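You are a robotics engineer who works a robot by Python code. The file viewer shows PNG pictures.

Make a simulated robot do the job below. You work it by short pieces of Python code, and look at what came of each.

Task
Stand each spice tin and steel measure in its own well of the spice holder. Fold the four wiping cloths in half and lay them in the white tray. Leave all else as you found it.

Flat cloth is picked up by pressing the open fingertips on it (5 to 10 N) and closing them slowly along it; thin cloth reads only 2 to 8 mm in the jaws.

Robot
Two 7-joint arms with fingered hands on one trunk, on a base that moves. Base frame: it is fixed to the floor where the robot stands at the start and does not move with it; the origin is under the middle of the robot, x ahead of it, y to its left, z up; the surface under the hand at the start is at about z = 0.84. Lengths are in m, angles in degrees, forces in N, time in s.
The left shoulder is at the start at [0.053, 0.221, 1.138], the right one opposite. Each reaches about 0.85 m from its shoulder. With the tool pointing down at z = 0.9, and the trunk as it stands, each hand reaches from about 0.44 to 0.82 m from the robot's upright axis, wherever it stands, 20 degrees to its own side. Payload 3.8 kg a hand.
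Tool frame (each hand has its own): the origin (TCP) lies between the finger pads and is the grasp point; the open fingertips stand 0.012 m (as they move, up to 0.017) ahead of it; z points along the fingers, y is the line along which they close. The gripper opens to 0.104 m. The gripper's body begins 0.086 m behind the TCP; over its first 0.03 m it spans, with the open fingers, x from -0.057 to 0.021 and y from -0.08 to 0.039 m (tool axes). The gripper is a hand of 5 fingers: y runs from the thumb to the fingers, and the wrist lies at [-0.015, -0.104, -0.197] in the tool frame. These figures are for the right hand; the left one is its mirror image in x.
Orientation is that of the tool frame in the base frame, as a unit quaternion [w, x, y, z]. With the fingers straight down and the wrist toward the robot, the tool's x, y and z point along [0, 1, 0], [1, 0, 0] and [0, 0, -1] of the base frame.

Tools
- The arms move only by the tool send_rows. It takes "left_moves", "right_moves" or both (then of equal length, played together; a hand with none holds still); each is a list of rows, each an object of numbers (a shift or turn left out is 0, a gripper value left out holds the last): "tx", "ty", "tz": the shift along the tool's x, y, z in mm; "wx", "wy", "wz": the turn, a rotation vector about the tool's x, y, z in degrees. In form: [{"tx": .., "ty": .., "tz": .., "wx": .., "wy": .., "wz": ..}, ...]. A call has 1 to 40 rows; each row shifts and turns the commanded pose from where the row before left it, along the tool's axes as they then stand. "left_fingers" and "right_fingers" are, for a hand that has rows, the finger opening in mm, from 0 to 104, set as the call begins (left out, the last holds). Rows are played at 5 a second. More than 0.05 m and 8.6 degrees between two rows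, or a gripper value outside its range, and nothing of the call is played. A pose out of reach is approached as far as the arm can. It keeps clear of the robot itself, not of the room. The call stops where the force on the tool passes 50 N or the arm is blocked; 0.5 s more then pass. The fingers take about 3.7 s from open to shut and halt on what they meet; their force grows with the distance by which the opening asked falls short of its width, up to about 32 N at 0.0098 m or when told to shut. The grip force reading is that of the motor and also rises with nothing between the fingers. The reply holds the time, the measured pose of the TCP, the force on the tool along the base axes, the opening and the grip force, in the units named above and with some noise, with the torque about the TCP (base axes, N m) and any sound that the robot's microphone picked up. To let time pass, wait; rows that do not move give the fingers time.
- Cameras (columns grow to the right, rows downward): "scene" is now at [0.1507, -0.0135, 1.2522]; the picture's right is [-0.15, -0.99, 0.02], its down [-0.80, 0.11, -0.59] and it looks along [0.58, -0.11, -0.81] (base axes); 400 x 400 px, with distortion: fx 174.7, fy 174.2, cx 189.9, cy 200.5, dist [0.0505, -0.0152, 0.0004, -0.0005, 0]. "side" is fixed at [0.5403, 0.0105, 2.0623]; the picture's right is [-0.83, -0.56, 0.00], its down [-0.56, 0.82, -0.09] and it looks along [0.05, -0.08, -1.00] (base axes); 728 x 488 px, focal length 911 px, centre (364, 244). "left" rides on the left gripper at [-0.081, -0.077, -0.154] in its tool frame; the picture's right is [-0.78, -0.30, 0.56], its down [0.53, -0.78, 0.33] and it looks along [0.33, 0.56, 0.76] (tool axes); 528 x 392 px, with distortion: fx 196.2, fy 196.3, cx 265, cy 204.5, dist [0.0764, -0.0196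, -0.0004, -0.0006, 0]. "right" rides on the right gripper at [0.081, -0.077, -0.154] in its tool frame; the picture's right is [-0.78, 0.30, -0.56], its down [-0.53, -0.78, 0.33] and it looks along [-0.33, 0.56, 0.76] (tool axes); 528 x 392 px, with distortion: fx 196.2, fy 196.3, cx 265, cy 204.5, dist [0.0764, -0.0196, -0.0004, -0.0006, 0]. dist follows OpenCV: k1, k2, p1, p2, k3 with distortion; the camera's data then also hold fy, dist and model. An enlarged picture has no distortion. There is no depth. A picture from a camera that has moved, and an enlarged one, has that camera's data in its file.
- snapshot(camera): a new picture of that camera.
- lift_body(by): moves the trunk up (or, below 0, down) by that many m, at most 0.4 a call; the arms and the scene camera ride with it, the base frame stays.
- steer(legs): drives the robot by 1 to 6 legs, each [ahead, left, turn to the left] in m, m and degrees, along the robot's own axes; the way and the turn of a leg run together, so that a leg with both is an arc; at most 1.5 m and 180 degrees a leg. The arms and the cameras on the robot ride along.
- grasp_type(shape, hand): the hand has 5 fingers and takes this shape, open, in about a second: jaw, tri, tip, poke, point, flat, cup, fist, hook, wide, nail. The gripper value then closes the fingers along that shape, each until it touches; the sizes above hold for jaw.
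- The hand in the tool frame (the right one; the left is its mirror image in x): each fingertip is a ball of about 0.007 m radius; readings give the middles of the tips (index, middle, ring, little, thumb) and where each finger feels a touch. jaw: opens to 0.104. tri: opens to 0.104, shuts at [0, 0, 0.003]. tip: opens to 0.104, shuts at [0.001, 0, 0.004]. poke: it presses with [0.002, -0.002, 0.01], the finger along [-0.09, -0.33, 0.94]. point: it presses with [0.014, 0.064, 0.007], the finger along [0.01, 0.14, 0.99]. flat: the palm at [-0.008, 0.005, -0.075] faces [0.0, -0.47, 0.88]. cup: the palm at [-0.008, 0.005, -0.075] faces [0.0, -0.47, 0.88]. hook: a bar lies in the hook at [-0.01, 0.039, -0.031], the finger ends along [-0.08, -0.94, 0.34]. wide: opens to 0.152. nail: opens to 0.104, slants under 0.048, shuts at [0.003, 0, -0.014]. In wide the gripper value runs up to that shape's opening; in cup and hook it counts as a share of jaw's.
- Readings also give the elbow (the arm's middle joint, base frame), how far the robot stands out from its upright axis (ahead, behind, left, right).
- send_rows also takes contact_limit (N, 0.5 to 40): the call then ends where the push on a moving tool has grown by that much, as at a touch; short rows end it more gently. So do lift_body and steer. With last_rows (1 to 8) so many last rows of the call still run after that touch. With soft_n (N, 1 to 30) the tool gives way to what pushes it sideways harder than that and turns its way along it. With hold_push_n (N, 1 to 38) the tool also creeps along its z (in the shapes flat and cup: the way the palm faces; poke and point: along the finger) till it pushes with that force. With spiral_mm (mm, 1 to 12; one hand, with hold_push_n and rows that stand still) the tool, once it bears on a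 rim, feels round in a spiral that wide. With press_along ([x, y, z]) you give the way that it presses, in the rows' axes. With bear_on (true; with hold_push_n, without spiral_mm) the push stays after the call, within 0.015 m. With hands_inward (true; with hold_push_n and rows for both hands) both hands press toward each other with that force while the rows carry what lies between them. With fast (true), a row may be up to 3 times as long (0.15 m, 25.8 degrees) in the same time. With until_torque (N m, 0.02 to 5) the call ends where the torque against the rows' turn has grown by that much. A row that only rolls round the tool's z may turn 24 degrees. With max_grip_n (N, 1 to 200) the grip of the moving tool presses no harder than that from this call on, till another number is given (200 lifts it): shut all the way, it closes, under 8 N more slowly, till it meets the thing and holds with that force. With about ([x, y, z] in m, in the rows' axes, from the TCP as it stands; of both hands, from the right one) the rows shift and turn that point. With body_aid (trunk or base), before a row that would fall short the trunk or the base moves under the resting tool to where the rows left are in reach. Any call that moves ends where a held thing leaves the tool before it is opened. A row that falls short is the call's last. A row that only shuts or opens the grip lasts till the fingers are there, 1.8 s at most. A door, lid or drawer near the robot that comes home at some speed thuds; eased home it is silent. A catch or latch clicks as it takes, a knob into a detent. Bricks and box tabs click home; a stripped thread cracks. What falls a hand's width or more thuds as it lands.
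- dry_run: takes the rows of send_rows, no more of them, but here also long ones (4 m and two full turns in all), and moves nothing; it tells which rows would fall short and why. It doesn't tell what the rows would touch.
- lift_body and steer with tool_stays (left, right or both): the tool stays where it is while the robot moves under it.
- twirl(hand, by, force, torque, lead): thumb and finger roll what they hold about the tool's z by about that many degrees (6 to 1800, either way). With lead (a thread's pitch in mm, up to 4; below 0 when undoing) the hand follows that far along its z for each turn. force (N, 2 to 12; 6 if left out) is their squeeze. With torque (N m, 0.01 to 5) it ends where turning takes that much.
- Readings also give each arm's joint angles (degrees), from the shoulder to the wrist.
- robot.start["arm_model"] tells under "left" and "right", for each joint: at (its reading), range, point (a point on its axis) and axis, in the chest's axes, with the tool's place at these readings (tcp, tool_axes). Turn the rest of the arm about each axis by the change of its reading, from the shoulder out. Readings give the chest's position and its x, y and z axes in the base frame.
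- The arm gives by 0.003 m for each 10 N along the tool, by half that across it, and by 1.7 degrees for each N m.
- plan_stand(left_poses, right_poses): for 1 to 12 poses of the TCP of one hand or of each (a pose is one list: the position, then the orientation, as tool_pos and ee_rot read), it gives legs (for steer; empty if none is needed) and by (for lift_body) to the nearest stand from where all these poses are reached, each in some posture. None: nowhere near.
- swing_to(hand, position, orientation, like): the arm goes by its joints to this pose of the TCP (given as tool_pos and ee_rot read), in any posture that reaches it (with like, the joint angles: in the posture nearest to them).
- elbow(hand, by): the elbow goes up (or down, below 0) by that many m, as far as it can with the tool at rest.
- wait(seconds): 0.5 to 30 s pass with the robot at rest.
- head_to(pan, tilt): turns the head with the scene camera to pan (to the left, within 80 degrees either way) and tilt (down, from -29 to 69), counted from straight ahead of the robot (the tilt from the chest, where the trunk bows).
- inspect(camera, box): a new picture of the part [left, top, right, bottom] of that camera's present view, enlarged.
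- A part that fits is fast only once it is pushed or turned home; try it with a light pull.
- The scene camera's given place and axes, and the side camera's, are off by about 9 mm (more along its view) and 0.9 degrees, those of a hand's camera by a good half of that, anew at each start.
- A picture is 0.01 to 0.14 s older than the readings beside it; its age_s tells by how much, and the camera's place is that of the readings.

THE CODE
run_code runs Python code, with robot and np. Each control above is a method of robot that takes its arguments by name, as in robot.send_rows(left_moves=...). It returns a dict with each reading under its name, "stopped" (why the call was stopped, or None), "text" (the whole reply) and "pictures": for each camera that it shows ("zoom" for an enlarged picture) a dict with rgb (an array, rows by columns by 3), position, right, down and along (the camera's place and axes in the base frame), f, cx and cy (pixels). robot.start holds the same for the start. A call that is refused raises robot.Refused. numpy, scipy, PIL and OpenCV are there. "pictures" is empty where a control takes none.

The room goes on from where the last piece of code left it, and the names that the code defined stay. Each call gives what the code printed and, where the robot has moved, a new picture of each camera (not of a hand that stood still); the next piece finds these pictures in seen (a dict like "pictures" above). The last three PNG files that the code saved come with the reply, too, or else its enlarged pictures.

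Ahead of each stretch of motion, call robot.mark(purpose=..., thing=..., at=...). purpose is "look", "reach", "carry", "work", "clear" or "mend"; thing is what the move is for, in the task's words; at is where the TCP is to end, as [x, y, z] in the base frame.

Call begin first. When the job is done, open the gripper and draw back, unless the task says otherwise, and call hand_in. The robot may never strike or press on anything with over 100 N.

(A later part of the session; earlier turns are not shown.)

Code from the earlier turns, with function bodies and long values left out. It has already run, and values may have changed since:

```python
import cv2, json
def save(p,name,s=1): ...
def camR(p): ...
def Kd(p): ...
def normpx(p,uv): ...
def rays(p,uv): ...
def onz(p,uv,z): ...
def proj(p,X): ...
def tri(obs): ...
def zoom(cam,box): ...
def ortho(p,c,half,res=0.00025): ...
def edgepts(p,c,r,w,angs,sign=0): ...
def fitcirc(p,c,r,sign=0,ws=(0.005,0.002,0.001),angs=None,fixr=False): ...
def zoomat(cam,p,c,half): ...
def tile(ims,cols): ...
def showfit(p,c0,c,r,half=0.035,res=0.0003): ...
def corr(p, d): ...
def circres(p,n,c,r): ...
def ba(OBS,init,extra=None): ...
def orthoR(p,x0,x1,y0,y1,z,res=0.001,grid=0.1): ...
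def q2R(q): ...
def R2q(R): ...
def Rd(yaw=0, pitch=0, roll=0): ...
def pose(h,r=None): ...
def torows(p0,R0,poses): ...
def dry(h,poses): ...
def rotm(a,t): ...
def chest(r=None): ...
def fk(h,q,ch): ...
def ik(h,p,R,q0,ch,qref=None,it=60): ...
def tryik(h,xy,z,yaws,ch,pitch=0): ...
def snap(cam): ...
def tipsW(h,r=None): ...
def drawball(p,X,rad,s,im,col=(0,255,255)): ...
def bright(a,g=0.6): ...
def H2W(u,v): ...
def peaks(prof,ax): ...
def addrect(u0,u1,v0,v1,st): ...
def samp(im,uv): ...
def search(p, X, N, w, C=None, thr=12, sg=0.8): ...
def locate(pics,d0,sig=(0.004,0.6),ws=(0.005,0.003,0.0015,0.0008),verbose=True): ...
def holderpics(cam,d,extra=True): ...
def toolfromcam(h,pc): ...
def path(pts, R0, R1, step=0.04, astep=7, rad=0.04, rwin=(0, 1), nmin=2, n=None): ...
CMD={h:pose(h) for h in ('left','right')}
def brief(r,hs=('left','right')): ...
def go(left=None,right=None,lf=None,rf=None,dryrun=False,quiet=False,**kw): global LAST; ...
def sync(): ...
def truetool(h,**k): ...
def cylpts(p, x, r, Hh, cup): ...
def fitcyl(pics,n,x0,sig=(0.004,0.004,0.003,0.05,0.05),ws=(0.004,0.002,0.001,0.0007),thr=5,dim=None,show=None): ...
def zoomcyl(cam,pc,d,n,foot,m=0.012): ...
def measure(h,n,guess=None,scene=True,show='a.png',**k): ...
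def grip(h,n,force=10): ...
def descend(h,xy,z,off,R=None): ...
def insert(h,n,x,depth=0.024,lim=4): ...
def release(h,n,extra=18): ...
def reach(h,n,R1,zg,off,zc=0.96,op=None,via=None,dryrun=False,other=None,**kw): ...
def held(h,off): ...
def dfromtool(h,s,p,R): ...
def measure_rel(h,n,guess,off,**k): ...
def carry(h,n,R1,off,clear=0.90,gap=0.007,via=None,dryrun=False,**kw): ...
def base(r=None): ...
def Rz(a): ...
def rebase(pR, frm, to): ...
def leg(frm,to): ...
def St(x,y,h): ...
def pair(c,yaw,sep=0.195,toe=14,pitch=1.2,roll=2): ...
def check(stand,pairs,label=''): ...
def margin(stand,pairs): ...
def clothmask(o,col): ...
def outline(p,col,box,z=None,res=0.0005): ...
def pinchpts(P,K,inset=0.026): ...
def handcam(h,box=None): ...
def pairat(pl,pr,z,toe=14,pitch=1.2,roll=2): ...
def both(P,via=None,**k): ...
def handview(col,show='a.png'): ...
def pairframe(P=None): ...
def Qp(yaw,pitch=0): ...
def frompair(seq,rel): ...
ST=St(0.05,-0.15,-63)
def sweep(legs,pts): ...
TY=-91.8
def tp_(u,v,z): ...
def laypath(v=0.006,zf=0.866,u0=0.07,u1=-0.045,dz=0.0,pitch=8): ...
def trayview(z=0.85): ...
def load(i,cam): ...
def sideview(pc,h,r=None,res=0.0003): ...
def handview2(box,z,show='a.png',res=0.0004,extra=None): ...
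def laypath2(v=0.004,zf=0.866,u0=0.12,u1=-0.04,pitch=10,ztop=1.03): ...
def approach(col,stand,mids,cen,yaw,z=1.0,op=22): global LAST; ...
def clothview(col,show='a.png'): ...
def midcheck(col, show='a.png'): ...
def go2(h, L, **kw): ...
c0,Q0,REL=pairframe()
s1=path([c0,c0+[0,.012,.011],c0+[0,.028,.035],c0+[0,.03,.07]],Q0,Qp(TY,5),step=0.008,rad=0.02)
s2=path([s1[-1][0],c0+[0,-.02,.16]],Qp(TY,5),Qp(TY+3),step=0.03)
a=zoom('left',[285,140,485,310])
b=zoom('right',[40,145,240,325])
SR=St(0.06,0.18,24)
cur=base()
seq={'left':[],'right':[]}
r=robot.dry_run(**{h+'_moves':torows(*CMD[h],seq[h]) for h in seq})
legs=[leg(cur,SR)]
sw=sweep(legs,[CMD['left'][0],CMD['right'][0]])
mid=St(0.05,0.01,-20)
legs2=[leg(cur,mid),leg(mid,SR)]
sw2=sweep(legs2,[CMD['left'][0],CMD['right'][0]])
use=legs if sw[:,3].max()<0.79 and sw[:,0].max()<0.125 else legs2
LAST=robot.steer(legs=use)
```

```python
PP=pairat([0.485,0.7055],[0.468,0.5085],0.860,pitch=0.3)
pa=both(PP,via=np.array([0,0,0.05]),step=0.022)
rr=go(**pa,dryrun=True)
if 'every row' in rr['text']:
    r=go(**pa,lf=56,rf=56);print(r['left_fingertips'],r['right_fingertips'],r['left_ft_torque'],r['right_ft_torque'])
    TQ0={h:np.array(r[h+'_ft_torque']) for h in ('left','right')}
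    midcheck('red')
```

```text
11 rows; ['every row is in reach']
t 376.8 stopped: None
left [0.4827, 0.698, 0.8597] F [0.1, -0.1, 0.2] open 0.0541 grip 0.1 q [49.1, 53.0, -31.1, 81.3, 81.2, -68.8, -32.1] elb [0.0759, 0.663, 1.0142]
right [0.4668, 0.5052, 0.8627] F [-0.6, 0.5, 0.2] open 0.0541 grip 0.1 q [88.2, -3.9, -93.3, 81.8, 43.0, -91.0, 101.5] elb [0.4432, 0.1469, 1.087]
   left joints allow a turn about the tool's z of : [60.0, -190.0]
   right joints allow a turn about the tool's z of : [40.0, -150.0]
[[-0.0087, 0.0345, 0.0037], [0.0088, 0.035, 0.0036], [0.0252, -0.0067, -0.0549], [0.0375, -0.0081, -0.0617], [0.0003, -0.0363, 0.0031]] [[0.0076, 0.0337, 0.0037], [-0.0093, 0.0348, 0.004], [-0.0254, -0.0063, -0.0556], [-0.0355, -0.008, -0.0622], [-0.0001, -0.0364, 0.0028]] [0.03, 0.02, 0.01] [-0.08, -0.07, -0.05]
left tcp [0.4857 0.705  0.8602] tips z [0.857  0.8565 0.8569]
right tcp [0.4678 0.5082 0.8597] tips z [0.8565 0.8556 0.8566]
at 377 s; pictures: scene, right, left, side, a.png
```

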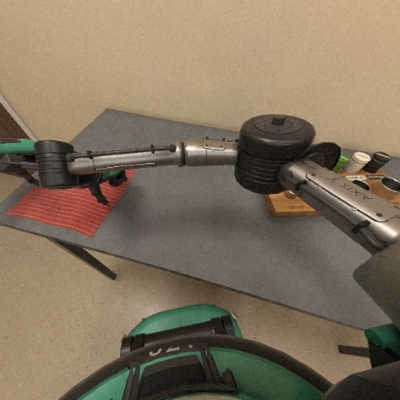

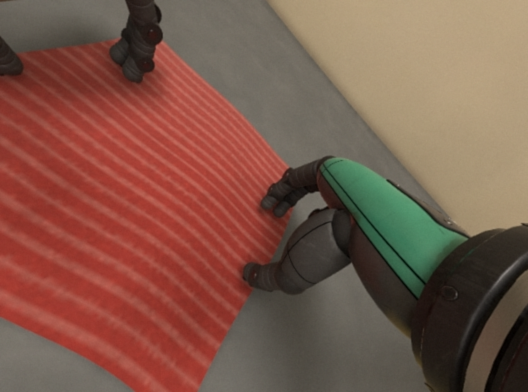

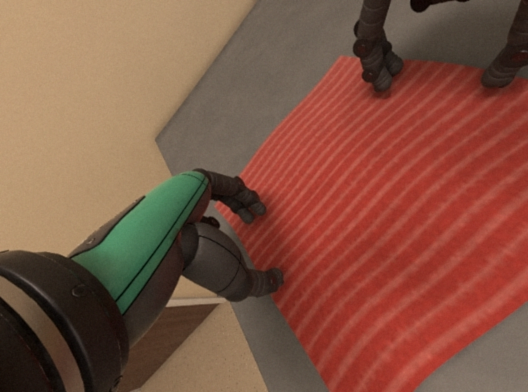

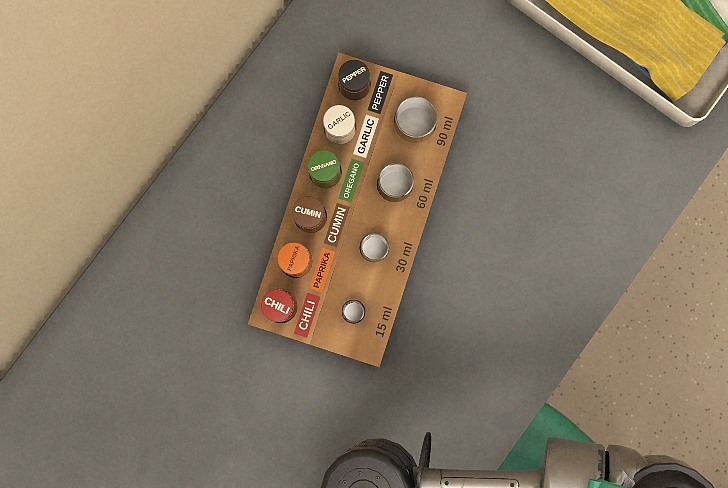

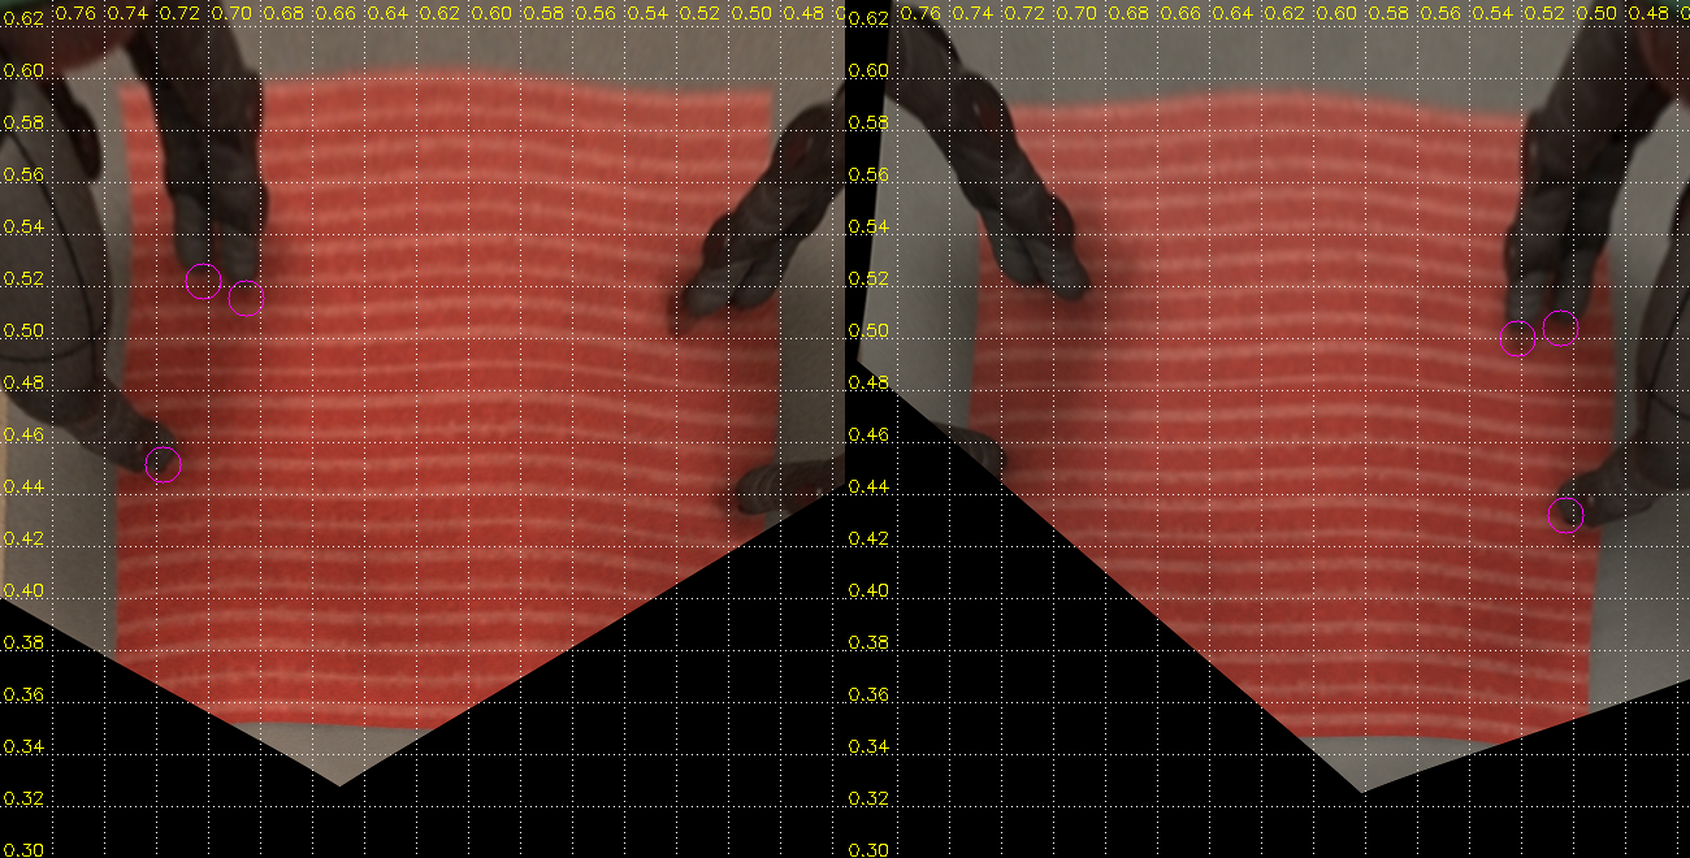

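```python
robot.mark(purpose='work',thing='red wiping cloth',at=[0.477,0.607,0.852])
PP=pairat([0.4865,0.7055],[0.468,0.5085],0.856,pitch=0.3); go(**both(PP,step=0.007),quiet=True)
r=go(left=[CMD['left']]*4,right=[CMD['right']]*4,hold_push_n=8)
tx={h:pose(h)[1].inv().apply(np.array(r[h+'_ft_torque'])-TQ0[h]) for h in ('left','right')};print(tx)
if all(abs(tx[h][0])<0.15 for h in tx) and not r['stopped']:
    r=go(left=[CMD['left']]*7,right=[CMD['right']]*7,hold_push_n=8,lf=26,rf=26,max_grip_n=15)
for h in ('left','right'):
    tq=np.array(r[h+'_ft_torque'])-TQ0[h];R_=pose(h)[1];print(h,r[h+'_fingertips'],'torque tool',R_.inv().apply(tq).round(3),r.get(h+'_touch'))
midcheck('red')
a=zoom('left',[200,170,340,310]);b=zoom('right',[0,0,180,180]);c=zoom('right',[195,170,335,310]);d=zoom('left',[340,10,500,170])
save(tile([cv2.resize(x['rgb'],(500,500)) for x in (a,b,c,d)],2),'b.png')
```

```text
left off by [ 1.3 -0.8 -3.8] 0.2
right off by [-0.1 -0.2 -4.3] 0.6
t 378.7 stopped: None
left [0.4848, 0.6977, 0.8517] F [-0.3, -0.1, 8.2] open 0.0547 grip 0.0 q [48.9, 52.1, -31.4, 79.9, 81.0, -68.1, -33.5] elb [0.0788, 0.661, 1.0109]
right [0.4669, 0.5053, 0.8547] F [0.0, 0.6, 7.8] open 0.0547 grip 0.0 q [87.3, -4.5, -94.0, 80.7, 42.0, -90.5, 102.2] elb [0.4411, 0.1491, 1.0821]
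   left_mean force : [0.15, -0.03, 3.44]
   right_mean force : [-0.33, 0.54, 3.47]
   left joints allow a turn about the tool's z of : [60.0, -180.0]
   right joints allow a turn about the tool's z of : [40.0, -150.0]
{'left': array([ 0.1145,  0.0548, -0.0136]), 'right': array([-0.1251, -0.0387, -0.0155])}
t 381.2 stopped: None
left [0.4862, 0.6969, 0.851] F [3.5, 0.1, 8.2] open 0.0156 grip 0.8 q [48.6, 52.1, -31.1, 80.1, 81.2, -67.6, -33.5] elb [0.079, 0.6611, 1.01]
right [0.4683, 0.5049, 0.8535] F [3.5, 0.1, 9.8] open 0.0167 grip 1.5 q [87.2, -4.5, -94.0, 80.7, 41.8, -90.5, 102.2] elb [0.4411, 0.1488, 1.0808]
   left_mean force : [3.11, -0.12, 7.34]
   right_mean force : [2.31, 0.53, 7.57]
   left joints allow a turn about the tool's z of : [60.0, -180.0]
   right joints allow a turn about the tool's z of : [40.0, -150.0]
left [[-0.0086, 0.0128, 0.0044], [0.0088, 0.014, 0.0031], [0.0253, -0.0071, -0.0584], [0.0357, -0.0076, -0.0648], [0.0003, -0.0123, 0.0019]] torque tool [-0.055 -0.034 -0.029] None
right [[0.008, 0.01, 0.0031], [-0.0083, 0.0156, 0.0027], [-0.0251, -0.0063, -0.0594], [-0.0367, -0.0084, -0.0651], [0.0014, -0.0099, 0.001]] torque tool [-0.042 -0.067  0.017] None
left tcp [0.4892 0.7039 0.8515] tips z [0.8476 0.8483 0.8494]
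right tcp [0.4693 0.5079 0.8505] tips z [0.8479 0.8477 0.8494]
at 381 s; pictures: scene, right, left, side, a.png, b.png
```

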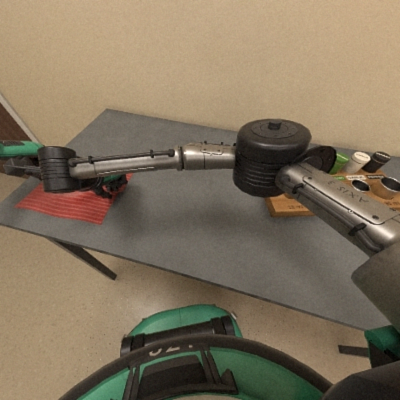

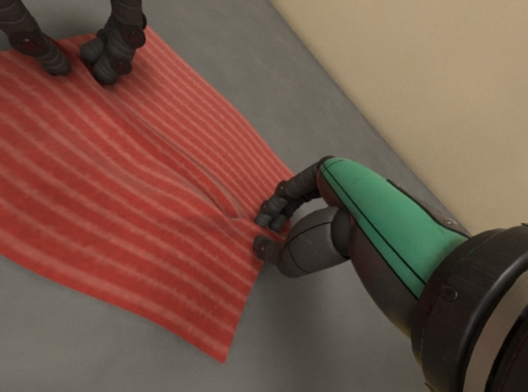

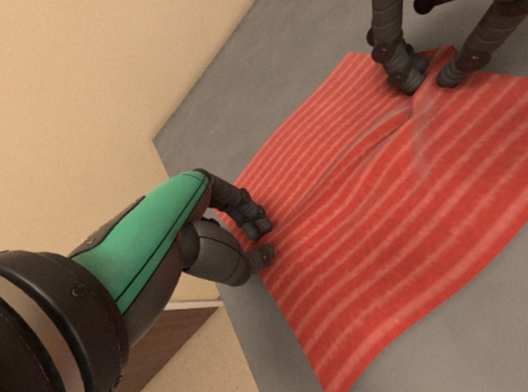

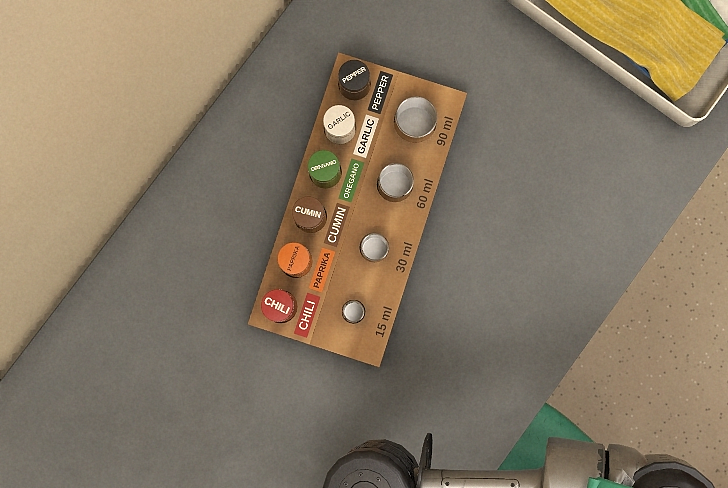

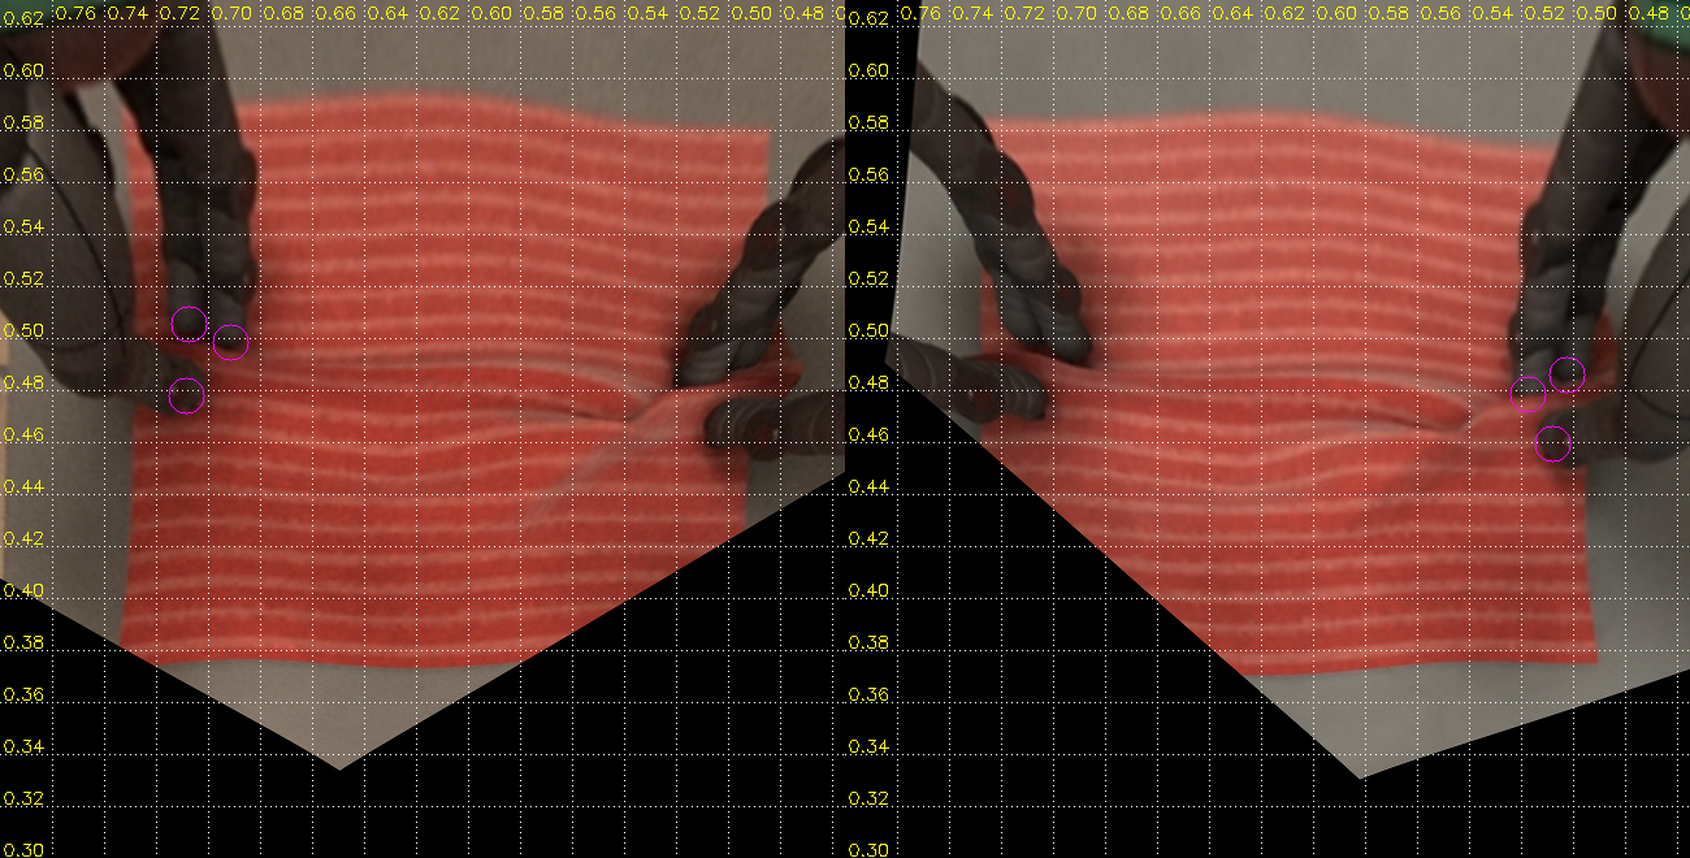

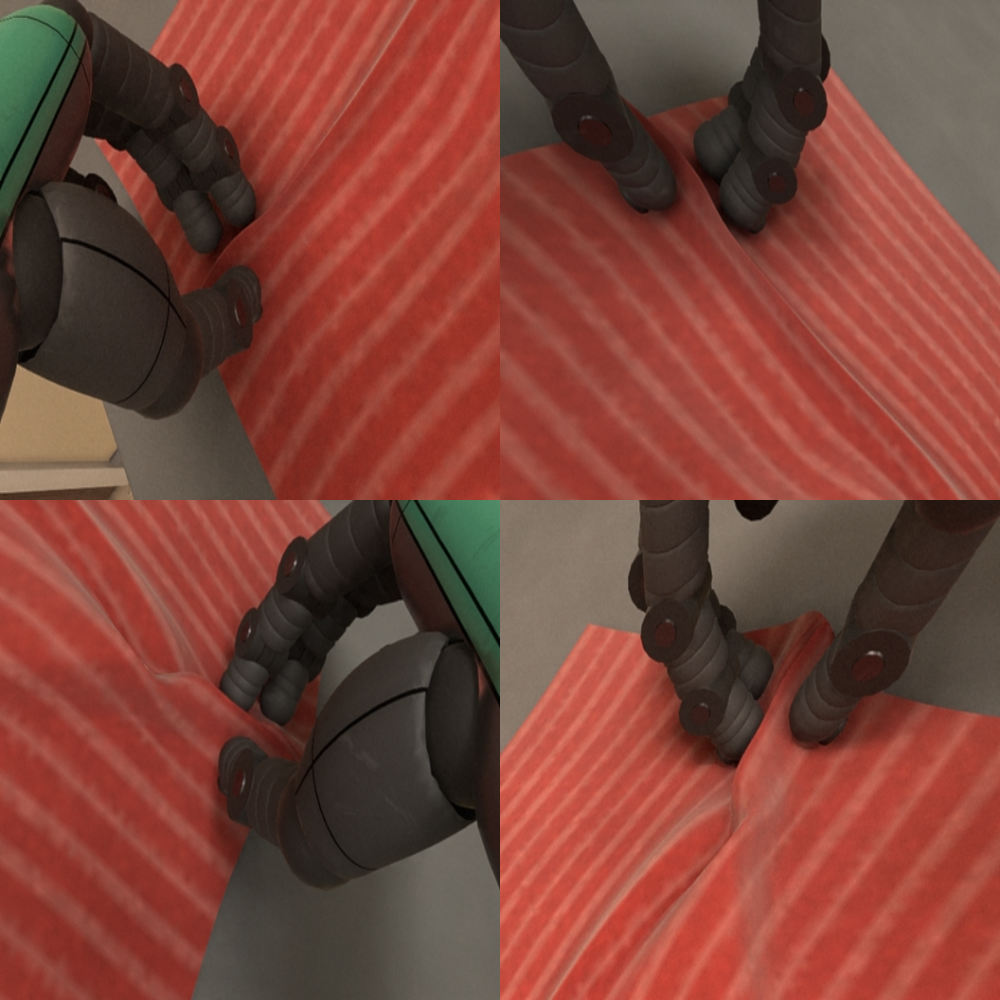

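```python
r=go(left=[CMD['left']]*6,right=[CMD['right']]*6,hold_push_n=7,lf=0,rf=0,max_grip_n=15)
print(r['left_fingertips'],r['right_fingertips'])
midcheck('red')
a=zoom('left',[200,170,340,310]);b=zoom('right',[0,0,180,180]);c=zoom('right',[195,170,335,310]);d=zoom('left',[340,10,500,170])
save(tile([cv2.resize(x['rgb'],(500,500)) for x in (a,b,c,d)],2),'b.png')
if all(r[h+'_opening']>0.002 and r[h+'_gripper_force']>8 for h in ('left','right')) and not r['stopped']:
    c0,Q0,REL=pairframe()
    for h in REL: REL[h]=(REL[h][0]*[1,1,0],REL[h][1])
    robot.mark(purpose='carry',thing='red wiping cloth',at=[float(c0[0]),float(c0[1]),0.92])
    r=go(**frompair(path([c0,[c0[0],c0[1],0.92]],Q0,Q0,step=0.012),REL))
```

```text
t 383.1 stopped: None
left [0.4853, 0.6964, 0.8512] F [1.5, -1.6, 7.5] open 0.0092 grip 15.3 q [48.6, 52.2, -31.2, 80.2, 81.2, -67.8, -33.5] elb [0.078, 0.6609, 1.0098]
right [0.468, 0.505, 0.8536] F [2.3, 0.8, 8.4] open 0.0075 grip 15.1 q [87.1, -4.4, -93.9, 80.7, 41.8, -90.5, 102.1] elb [0.4411, 0.1488, 1.0808]
   left_mean force : [2.15, -1.33, 7.22]
   right_mean force : [1.84, 1.7, 7.0]
   left joints allow a turn about the tool's z of : [60.0, -180.0]
   right joints allow a turn about the tool's z of : [40.0, -150.0]
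[[-0.0095, 0.0095, 0.0033], [0.0089, 0.0082, 0.0024], [0.0251, -0.0042, -0.0652], [0.0369, -0.0057, -0.07], [-0.0007, -0.0049, 0.0]] [[0.009, 0.0059, 0.0028], [-0.009, 0.011, 0.0028], [-0.0248, -0.0036, -0.0655], [-0.0371, -0.006, -0.0694], [0.0004, -0.0075, 0.0006]]
left tcp [0.4883 0.7034 0.8517] tips z [0.8488 0.8491 0.8517]
right tcp [0.469  0.508  0.8506] tips z [0.8483 0.8476 0.8499]
left off by [-0.5  1.1 -5.4] 0.4
right off by [-0.2  1.4 -4.2] 0.5
t 385.2 stopped: None
left [0.4848, 0.6975, 0.9141] F [0.3, -1.0, 0.2] open 0.0041 grip 15.0 q [54.6, 53.3, -30.0, 82.6, 81.5, -75.2, -29.3] elb [0.0849, 0.6678, 1.0288]
right [0.4678, 0.5064, 0.9188] F [-0.4, 1.4, 0.0] open 0.0051 grip 14.4 q [92.5, -4.0, -88.3, 83.0, 46.5, -95.8, 99.1] elb [0.4461, 0.1491, 1.11]
   left joints allow a turn about the tool's z of : [70.0, -190.0]
   right joints allow a turn about the tool's z of : [40.0, -160.0]
at 385 s; pictures: scene, right, left, side, a.png, b.png
```

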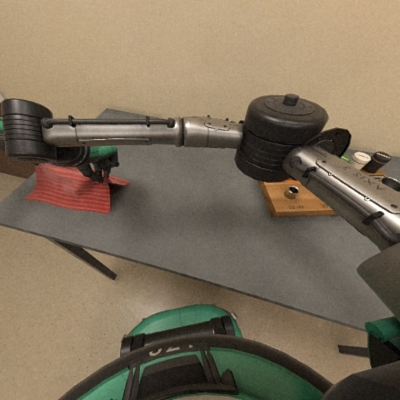

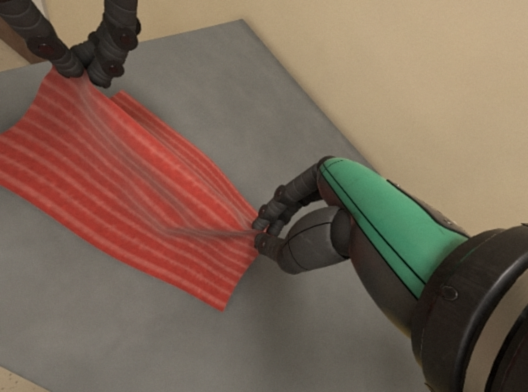

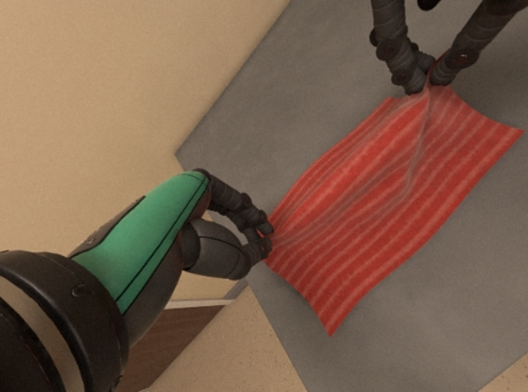

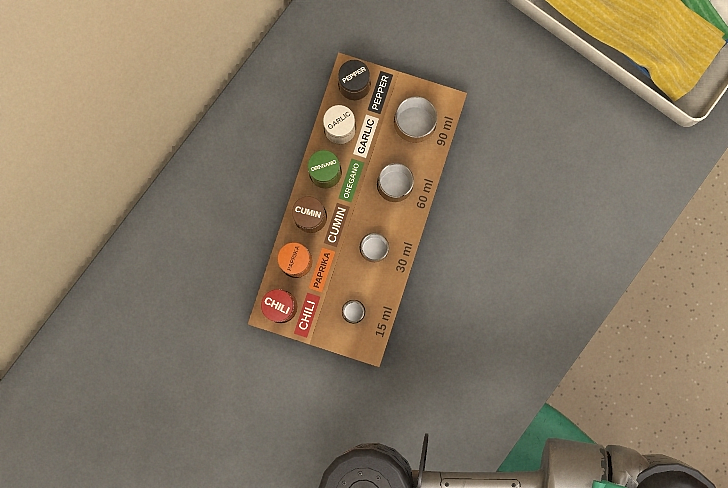

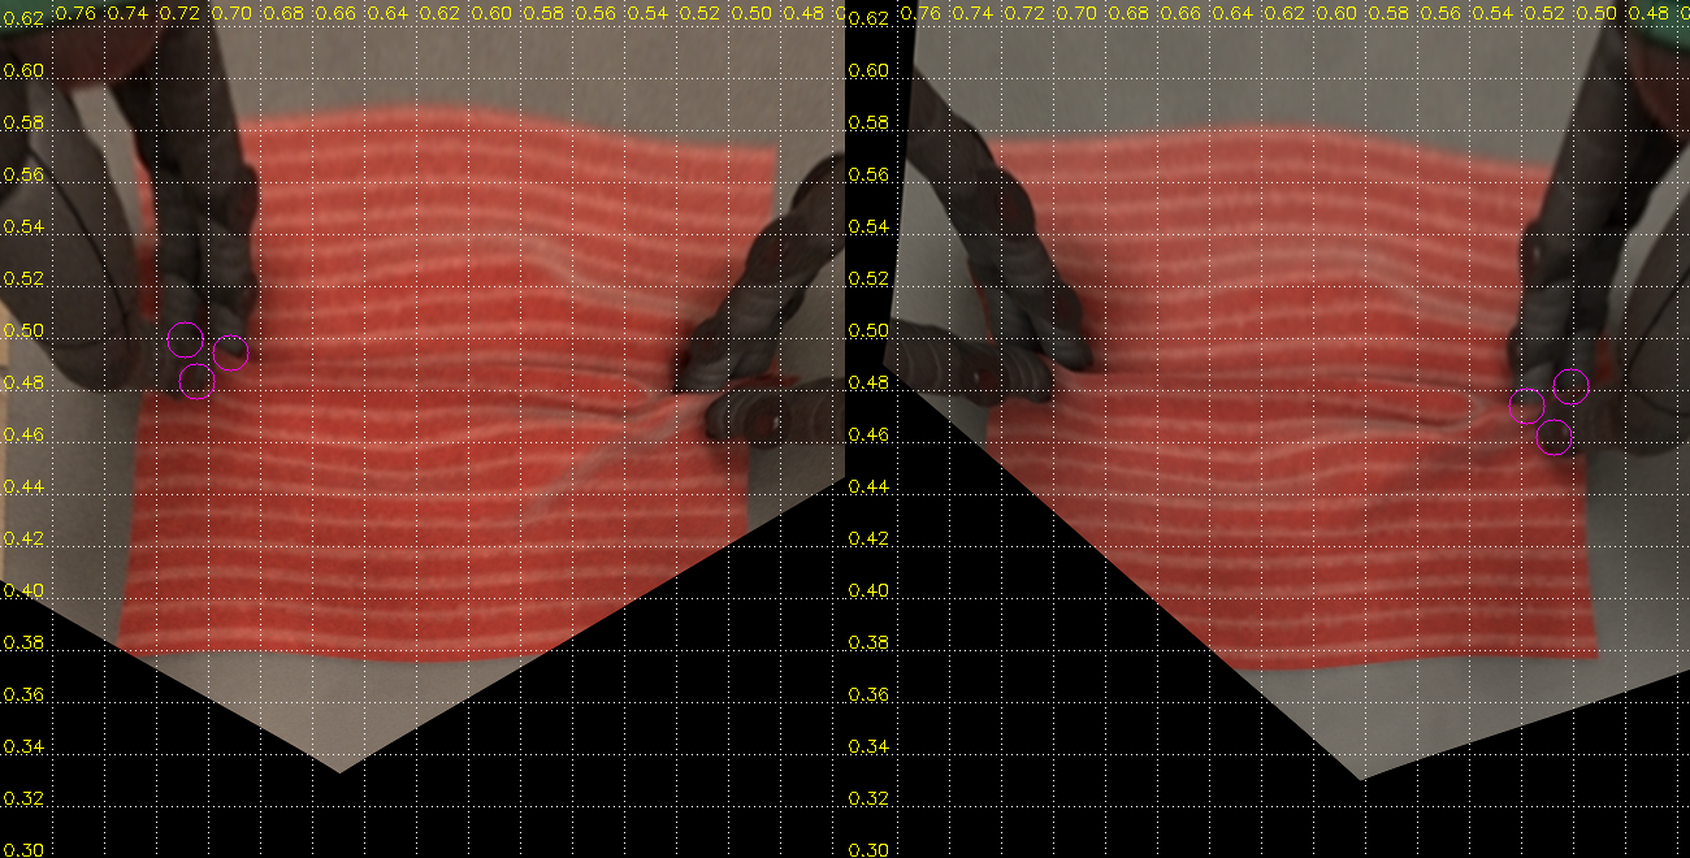

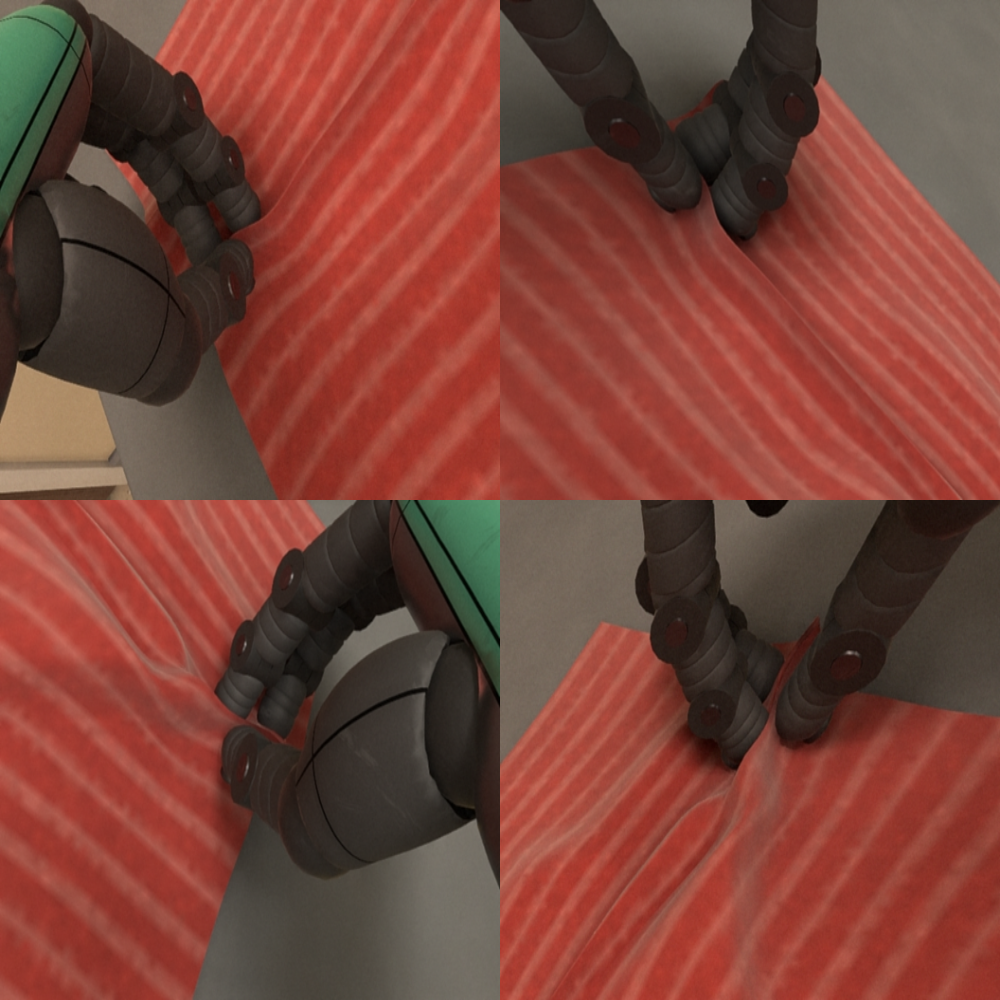

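```python
c0,Q0,REL=pairframe()
for h in REL: REL[h]=(REL[h][0]*[1,1,0]+[0,0.001*(1 if h=='left' else -1),0],REL[h][1])
he=rebase((np.array([0.492,-0.60,1.085]),Qp(-92.3)),ST,base());print(c0,he[0],he[1].as_euler('zyx',degrees=True))
s=path([c0,[c0[0],c0[1],1.02],he[0]],Q0,he[1],step=0.02,rad=0.05,rwin=(0.35,1))
PA=frompair(s,REL);rr=go(**PA,dryrun=True)
mid=St(0.05,0.01,-20);legs=[leg(base(),mid),leg(mid,ST)];sw=sweep(legs,[PA['left'][-1][0],PA['right'][-1][0]]);print(np.round(legs,3),sw[:,3].max(),sw[:,0].max())
assert 'every row' in rr['text'] and sw[:,3].max()<0.8
robot.mark(purpose='carry',thing='red wiping cloth',at=[0.484,-0.53,0.89])
r=go(**PA)
assert not r['stopped']
LAST=robot.steer(legs=legs);sync();brief(LAST);print(LAST['robot x, y, heading'])
c0,Q0,REL=pairframe();print(c0,Q0.as_euler('zyx',degrees=True),{h:REL[h][0] for h in REL})
c=zoom('scene',[0,40,180,220]);save(c,'b.png',2)
```

```text
[0.4783 0.6069 0.9152] [0.5485 0.5805 1.085 ] [-6.7  0.  -0. ]
13 rows; ['every row is in reach']
[[ -0.02   -0.168 -42.6  ]
 [  0.109  -0.123 -43.   ]] 0.755 0.074
t 388.3 stopped: None
left [0.5565, 0.6716, 1.084] F [0.1, -0.8, -0.1] open 0.0027 grip 15.0 q [86.5, 36.6, -36.1, 62.2, 75.2, -92.0, -25.8] elb [0.1962, 0.6431, 1.1131]
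right [0.5362, 0.4798, 1.0883] F [-0.9, 1.0, 0.0] open 0.0051 grip 15.1 q [116.5, 1.5, -87.0, 74.9, 69.2, -94.5, 86.5] elb [0.4478, 0.1188, 1.2321]
   left joints allow a turn about the tool's z of : [30.0, -140.0]
   right joints allow a turn about the tool's z of : [40.0, -130.0]
t 393.1 stopped: None
left [0.578, -0.5988, 1.0844] F [-1.4, -0.2, 0.0] open 0.0027 grip 14.8 q [86.6, 36.5, -36.1, 62.0, 75.2, -92.0, -25.8] elb [0.524, -0.2401, 1.1131]
right [0.3849, -0.5924, 1.0875] F [1.8, 1.0, 0.3] open 0.0051 grip 14.7 q [116.4, 1.5, -87.1, 74.9, 69.2, -94.4, 86.5] elb [0.0191, -0.5301, 1.232]
[0.0514, -0.1452, -63.5]
[ 0.4834 -0.5906  1.0847] [-90.7048   0.      -0.    ] {'left': array([-0.    ,  0.0976,  0.0002]), 'right': array([ 0.    , -0.0976, -0.0002])}
at 393 s; pictures: scene, right, left, side, b.png
```

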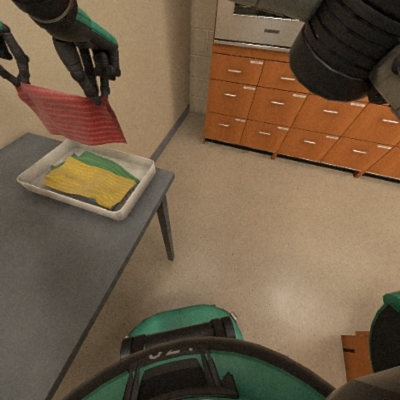

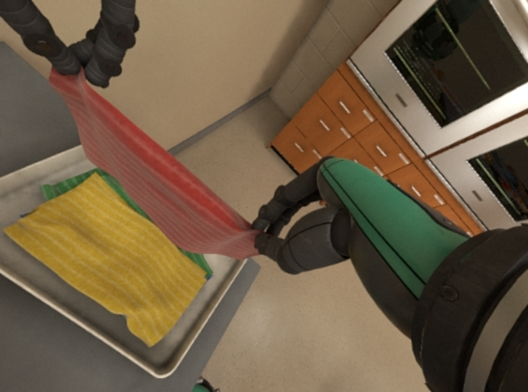

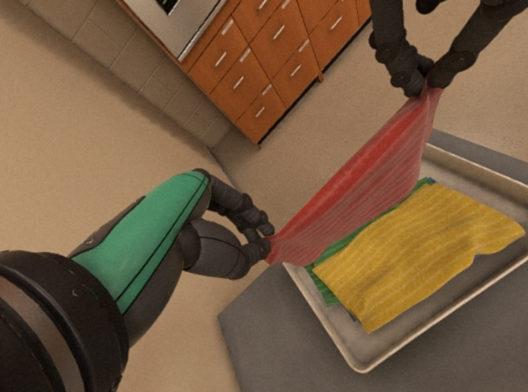

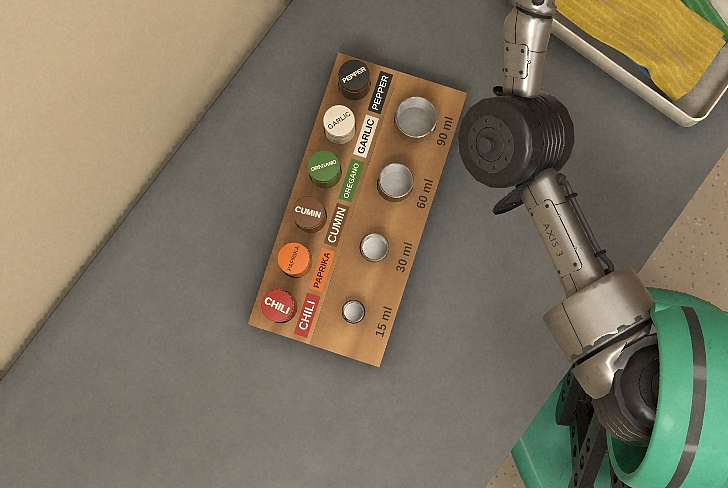

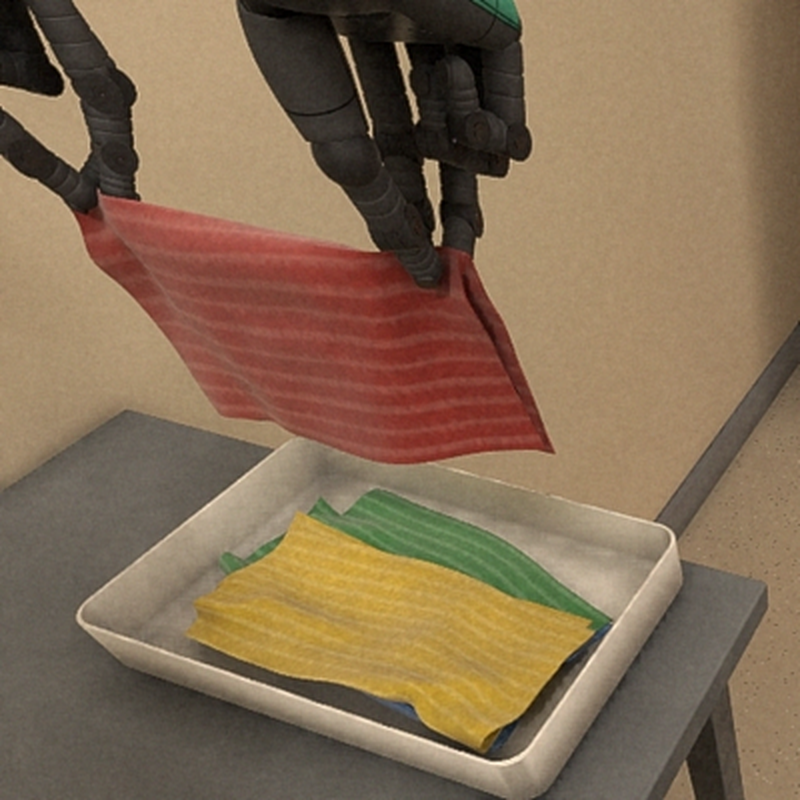

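```python
for h in REL: REL[h]=(REL[h][0]*[1,1,0],REL[h][1])
pa=laypath2(v=0.0,zf=0.892,u0=0.12,u1=-0.032,pitch=10,ztop=1.03)
rr=go(**pa,dryrun=True)
if 'every row' in rr['text']:
    robot.mark(purpose='carry',thing='red wiping cloth',at=[float(x) for x in tp_(-0.032,0.0,0.892)])
    go(**pa); trayview()
```

```text
30 rows; ['every row is in reach']
t 400.9 stopped: None
left [0.58, -0.5361, 0.892] F [-2.0, -0.1, 0.6] open 0.0027 grip 15.1 q [43.1, 54.5, -24.5, 88.9, 84.2, -62.5, -33.9] elb [0.533, -0.1008, 1.0079]
right [0.3882, -0.5261, 0.8952] F [0.8, 0.7, 0.0] open 0.0051 grip 14.6 q [94.3, -3.9, -97.4, 88.2, 41.3, -98.1, 108.1] elb [0.049, -0.5271, 1.1152]
   left joints allow a turn about the tool's z of : [100.0, -200.0]
   right joints allow a turn about the tool's z of : [50.0, -180.0]
at 401 s; pictures: scene, right, left, side, a.png, b.png
```

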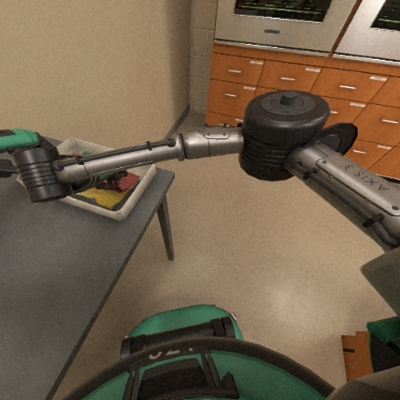

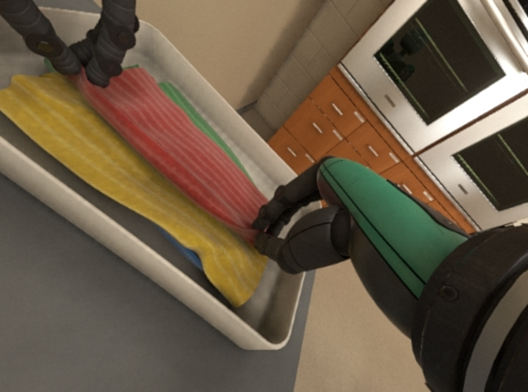

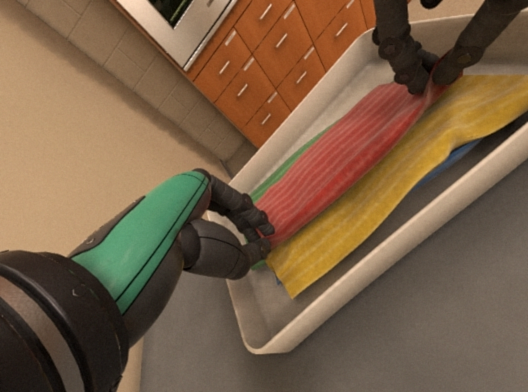

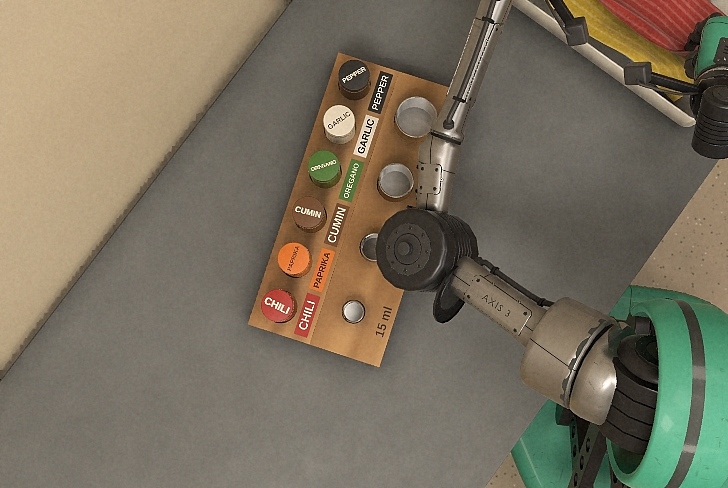

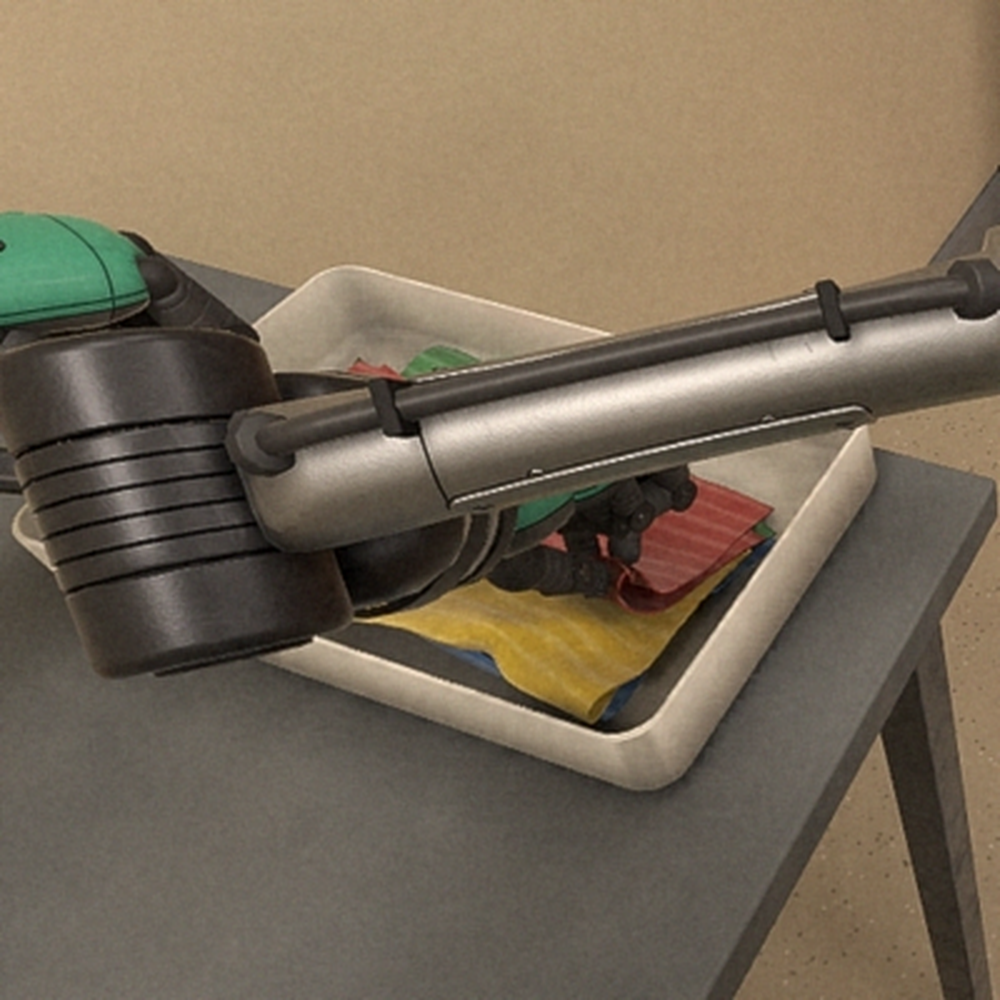

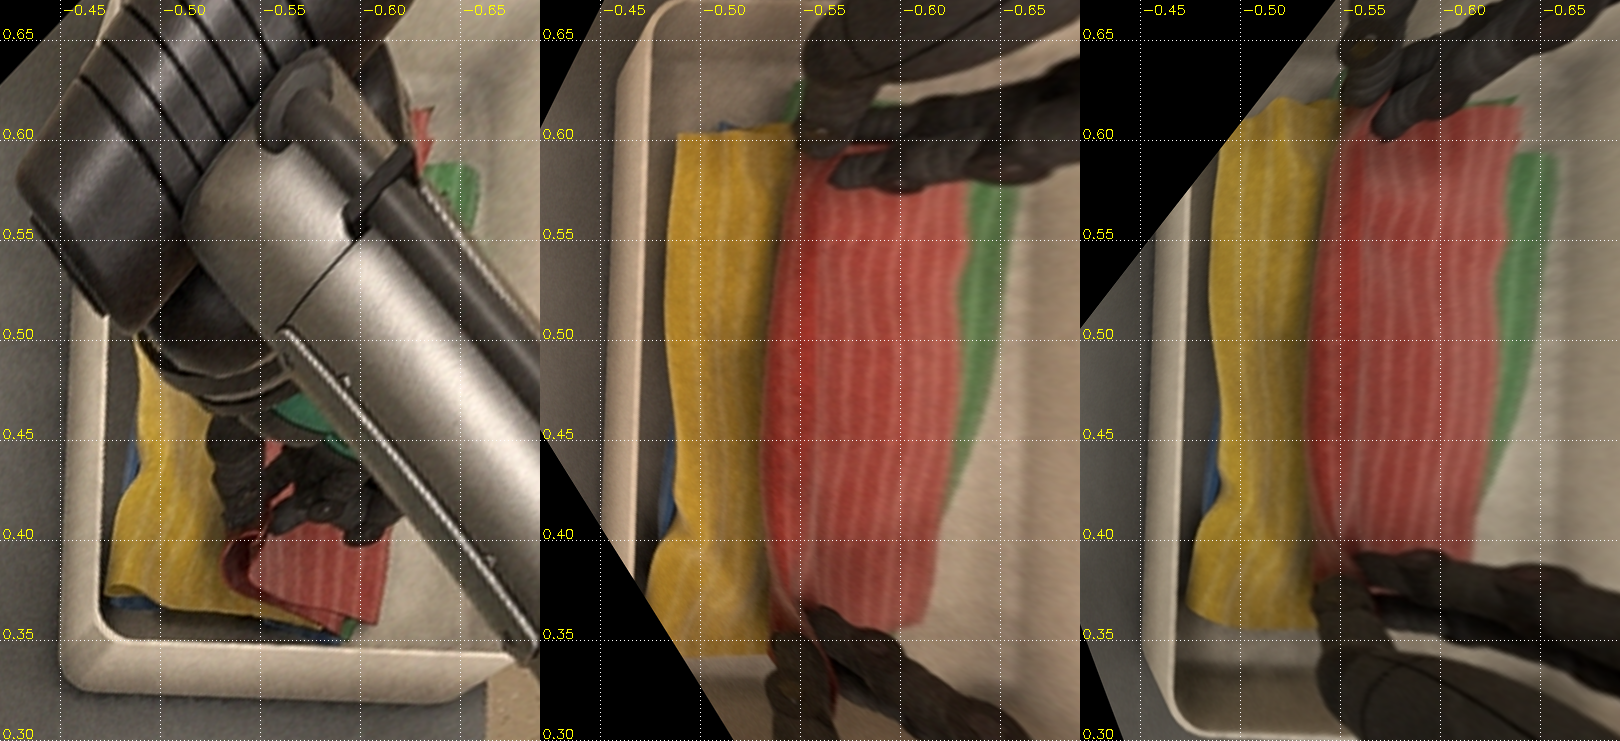

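```python
c0,Q0,REL=pairframe()
robot.mark(purpose='clear',thing='red wiping cloth',at=[float(c0[0])-0.01,float(c0[1])+0.01,1.07])
go(left=[CMD['left']]*3,right=[CMD['right']]*3,lf=14,rf=14)
s1=path([c0,c0+[0,.014,.010],c0+[0,.030,.035],c0+[0,.032,.07]],Q0,Qp(TY,5),step=0.008,rad=0.02)
go(**frompair(s1,REL),quiet=True)
s2=path([s1[-1][0],c0+[-0.005,0.005,.18]],Qp(TY,5),Qp(TY+3),step=0.02,nmin=9); go(**frompair(s2,REL),lf=60,rf=60); trayview()
a=zoom('left',[285,140,485,310]);b=zoom('right',[40,145,240,325]);save(tile([a['rgb'],b['rgb']],2),'c.png',1.7)
```

```text
t 402.2 stopped: None
left [0.5802, -0.5363, 0.8924] F [-0.5, -0.1, 0.2] open 0.0133 grip 0.0 q [43.2, 54.5, -24.5, 88.8, 84.2, -62.6, -34.0] elb [0.533, -0.1008, 1.0079]
right [0.3877, -0.5264, 0.8952] F [-0.5, 0.6, 0.0] open 0.0143 grip 0.1 q [94.3, -3.8, -97.5, 88.2, 41.4, -98.1, 108.1] elb [0.048, -0.5271, 1.1149]
   left_mean force : [-0.97, -0.16, 0.18]
   right_mean force : [0.09, 0.58, 0.04]
   left joints allow a turn about the tool's z of : [100.0, -200.0]
   right joints allow a turn about the tool's z of : [50.0, -180.0]
t 407.5 stopped: None
left [0.5745, -0.5262, 1.072] F [-0.6, 0.0, 0.2] open 0.0575 grip 0.0 q [65.3, 55.9, -24.4, 91.6, 85.0, -81.4, -19.2] elb [0.5531, -0.131, 1.0671]
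right [0.382, -0.5259, 1.0754] F [-0.3, 0.8, 0.2] open 0.0581 grip 0.0 q [118.4, -1.2, -89.4, 89.0, 63.7, -100.0, 98.8] elb [0.0301, -0.52, 1.2391]
   left joints allow a turn about the tool's z of : [70.0, -190.0]
   right joints allow a turn about the tool's z of : [50.0, -170.0]
at 408 s; pictures: scene, right, left, side, a.png, b.png, c.png
```

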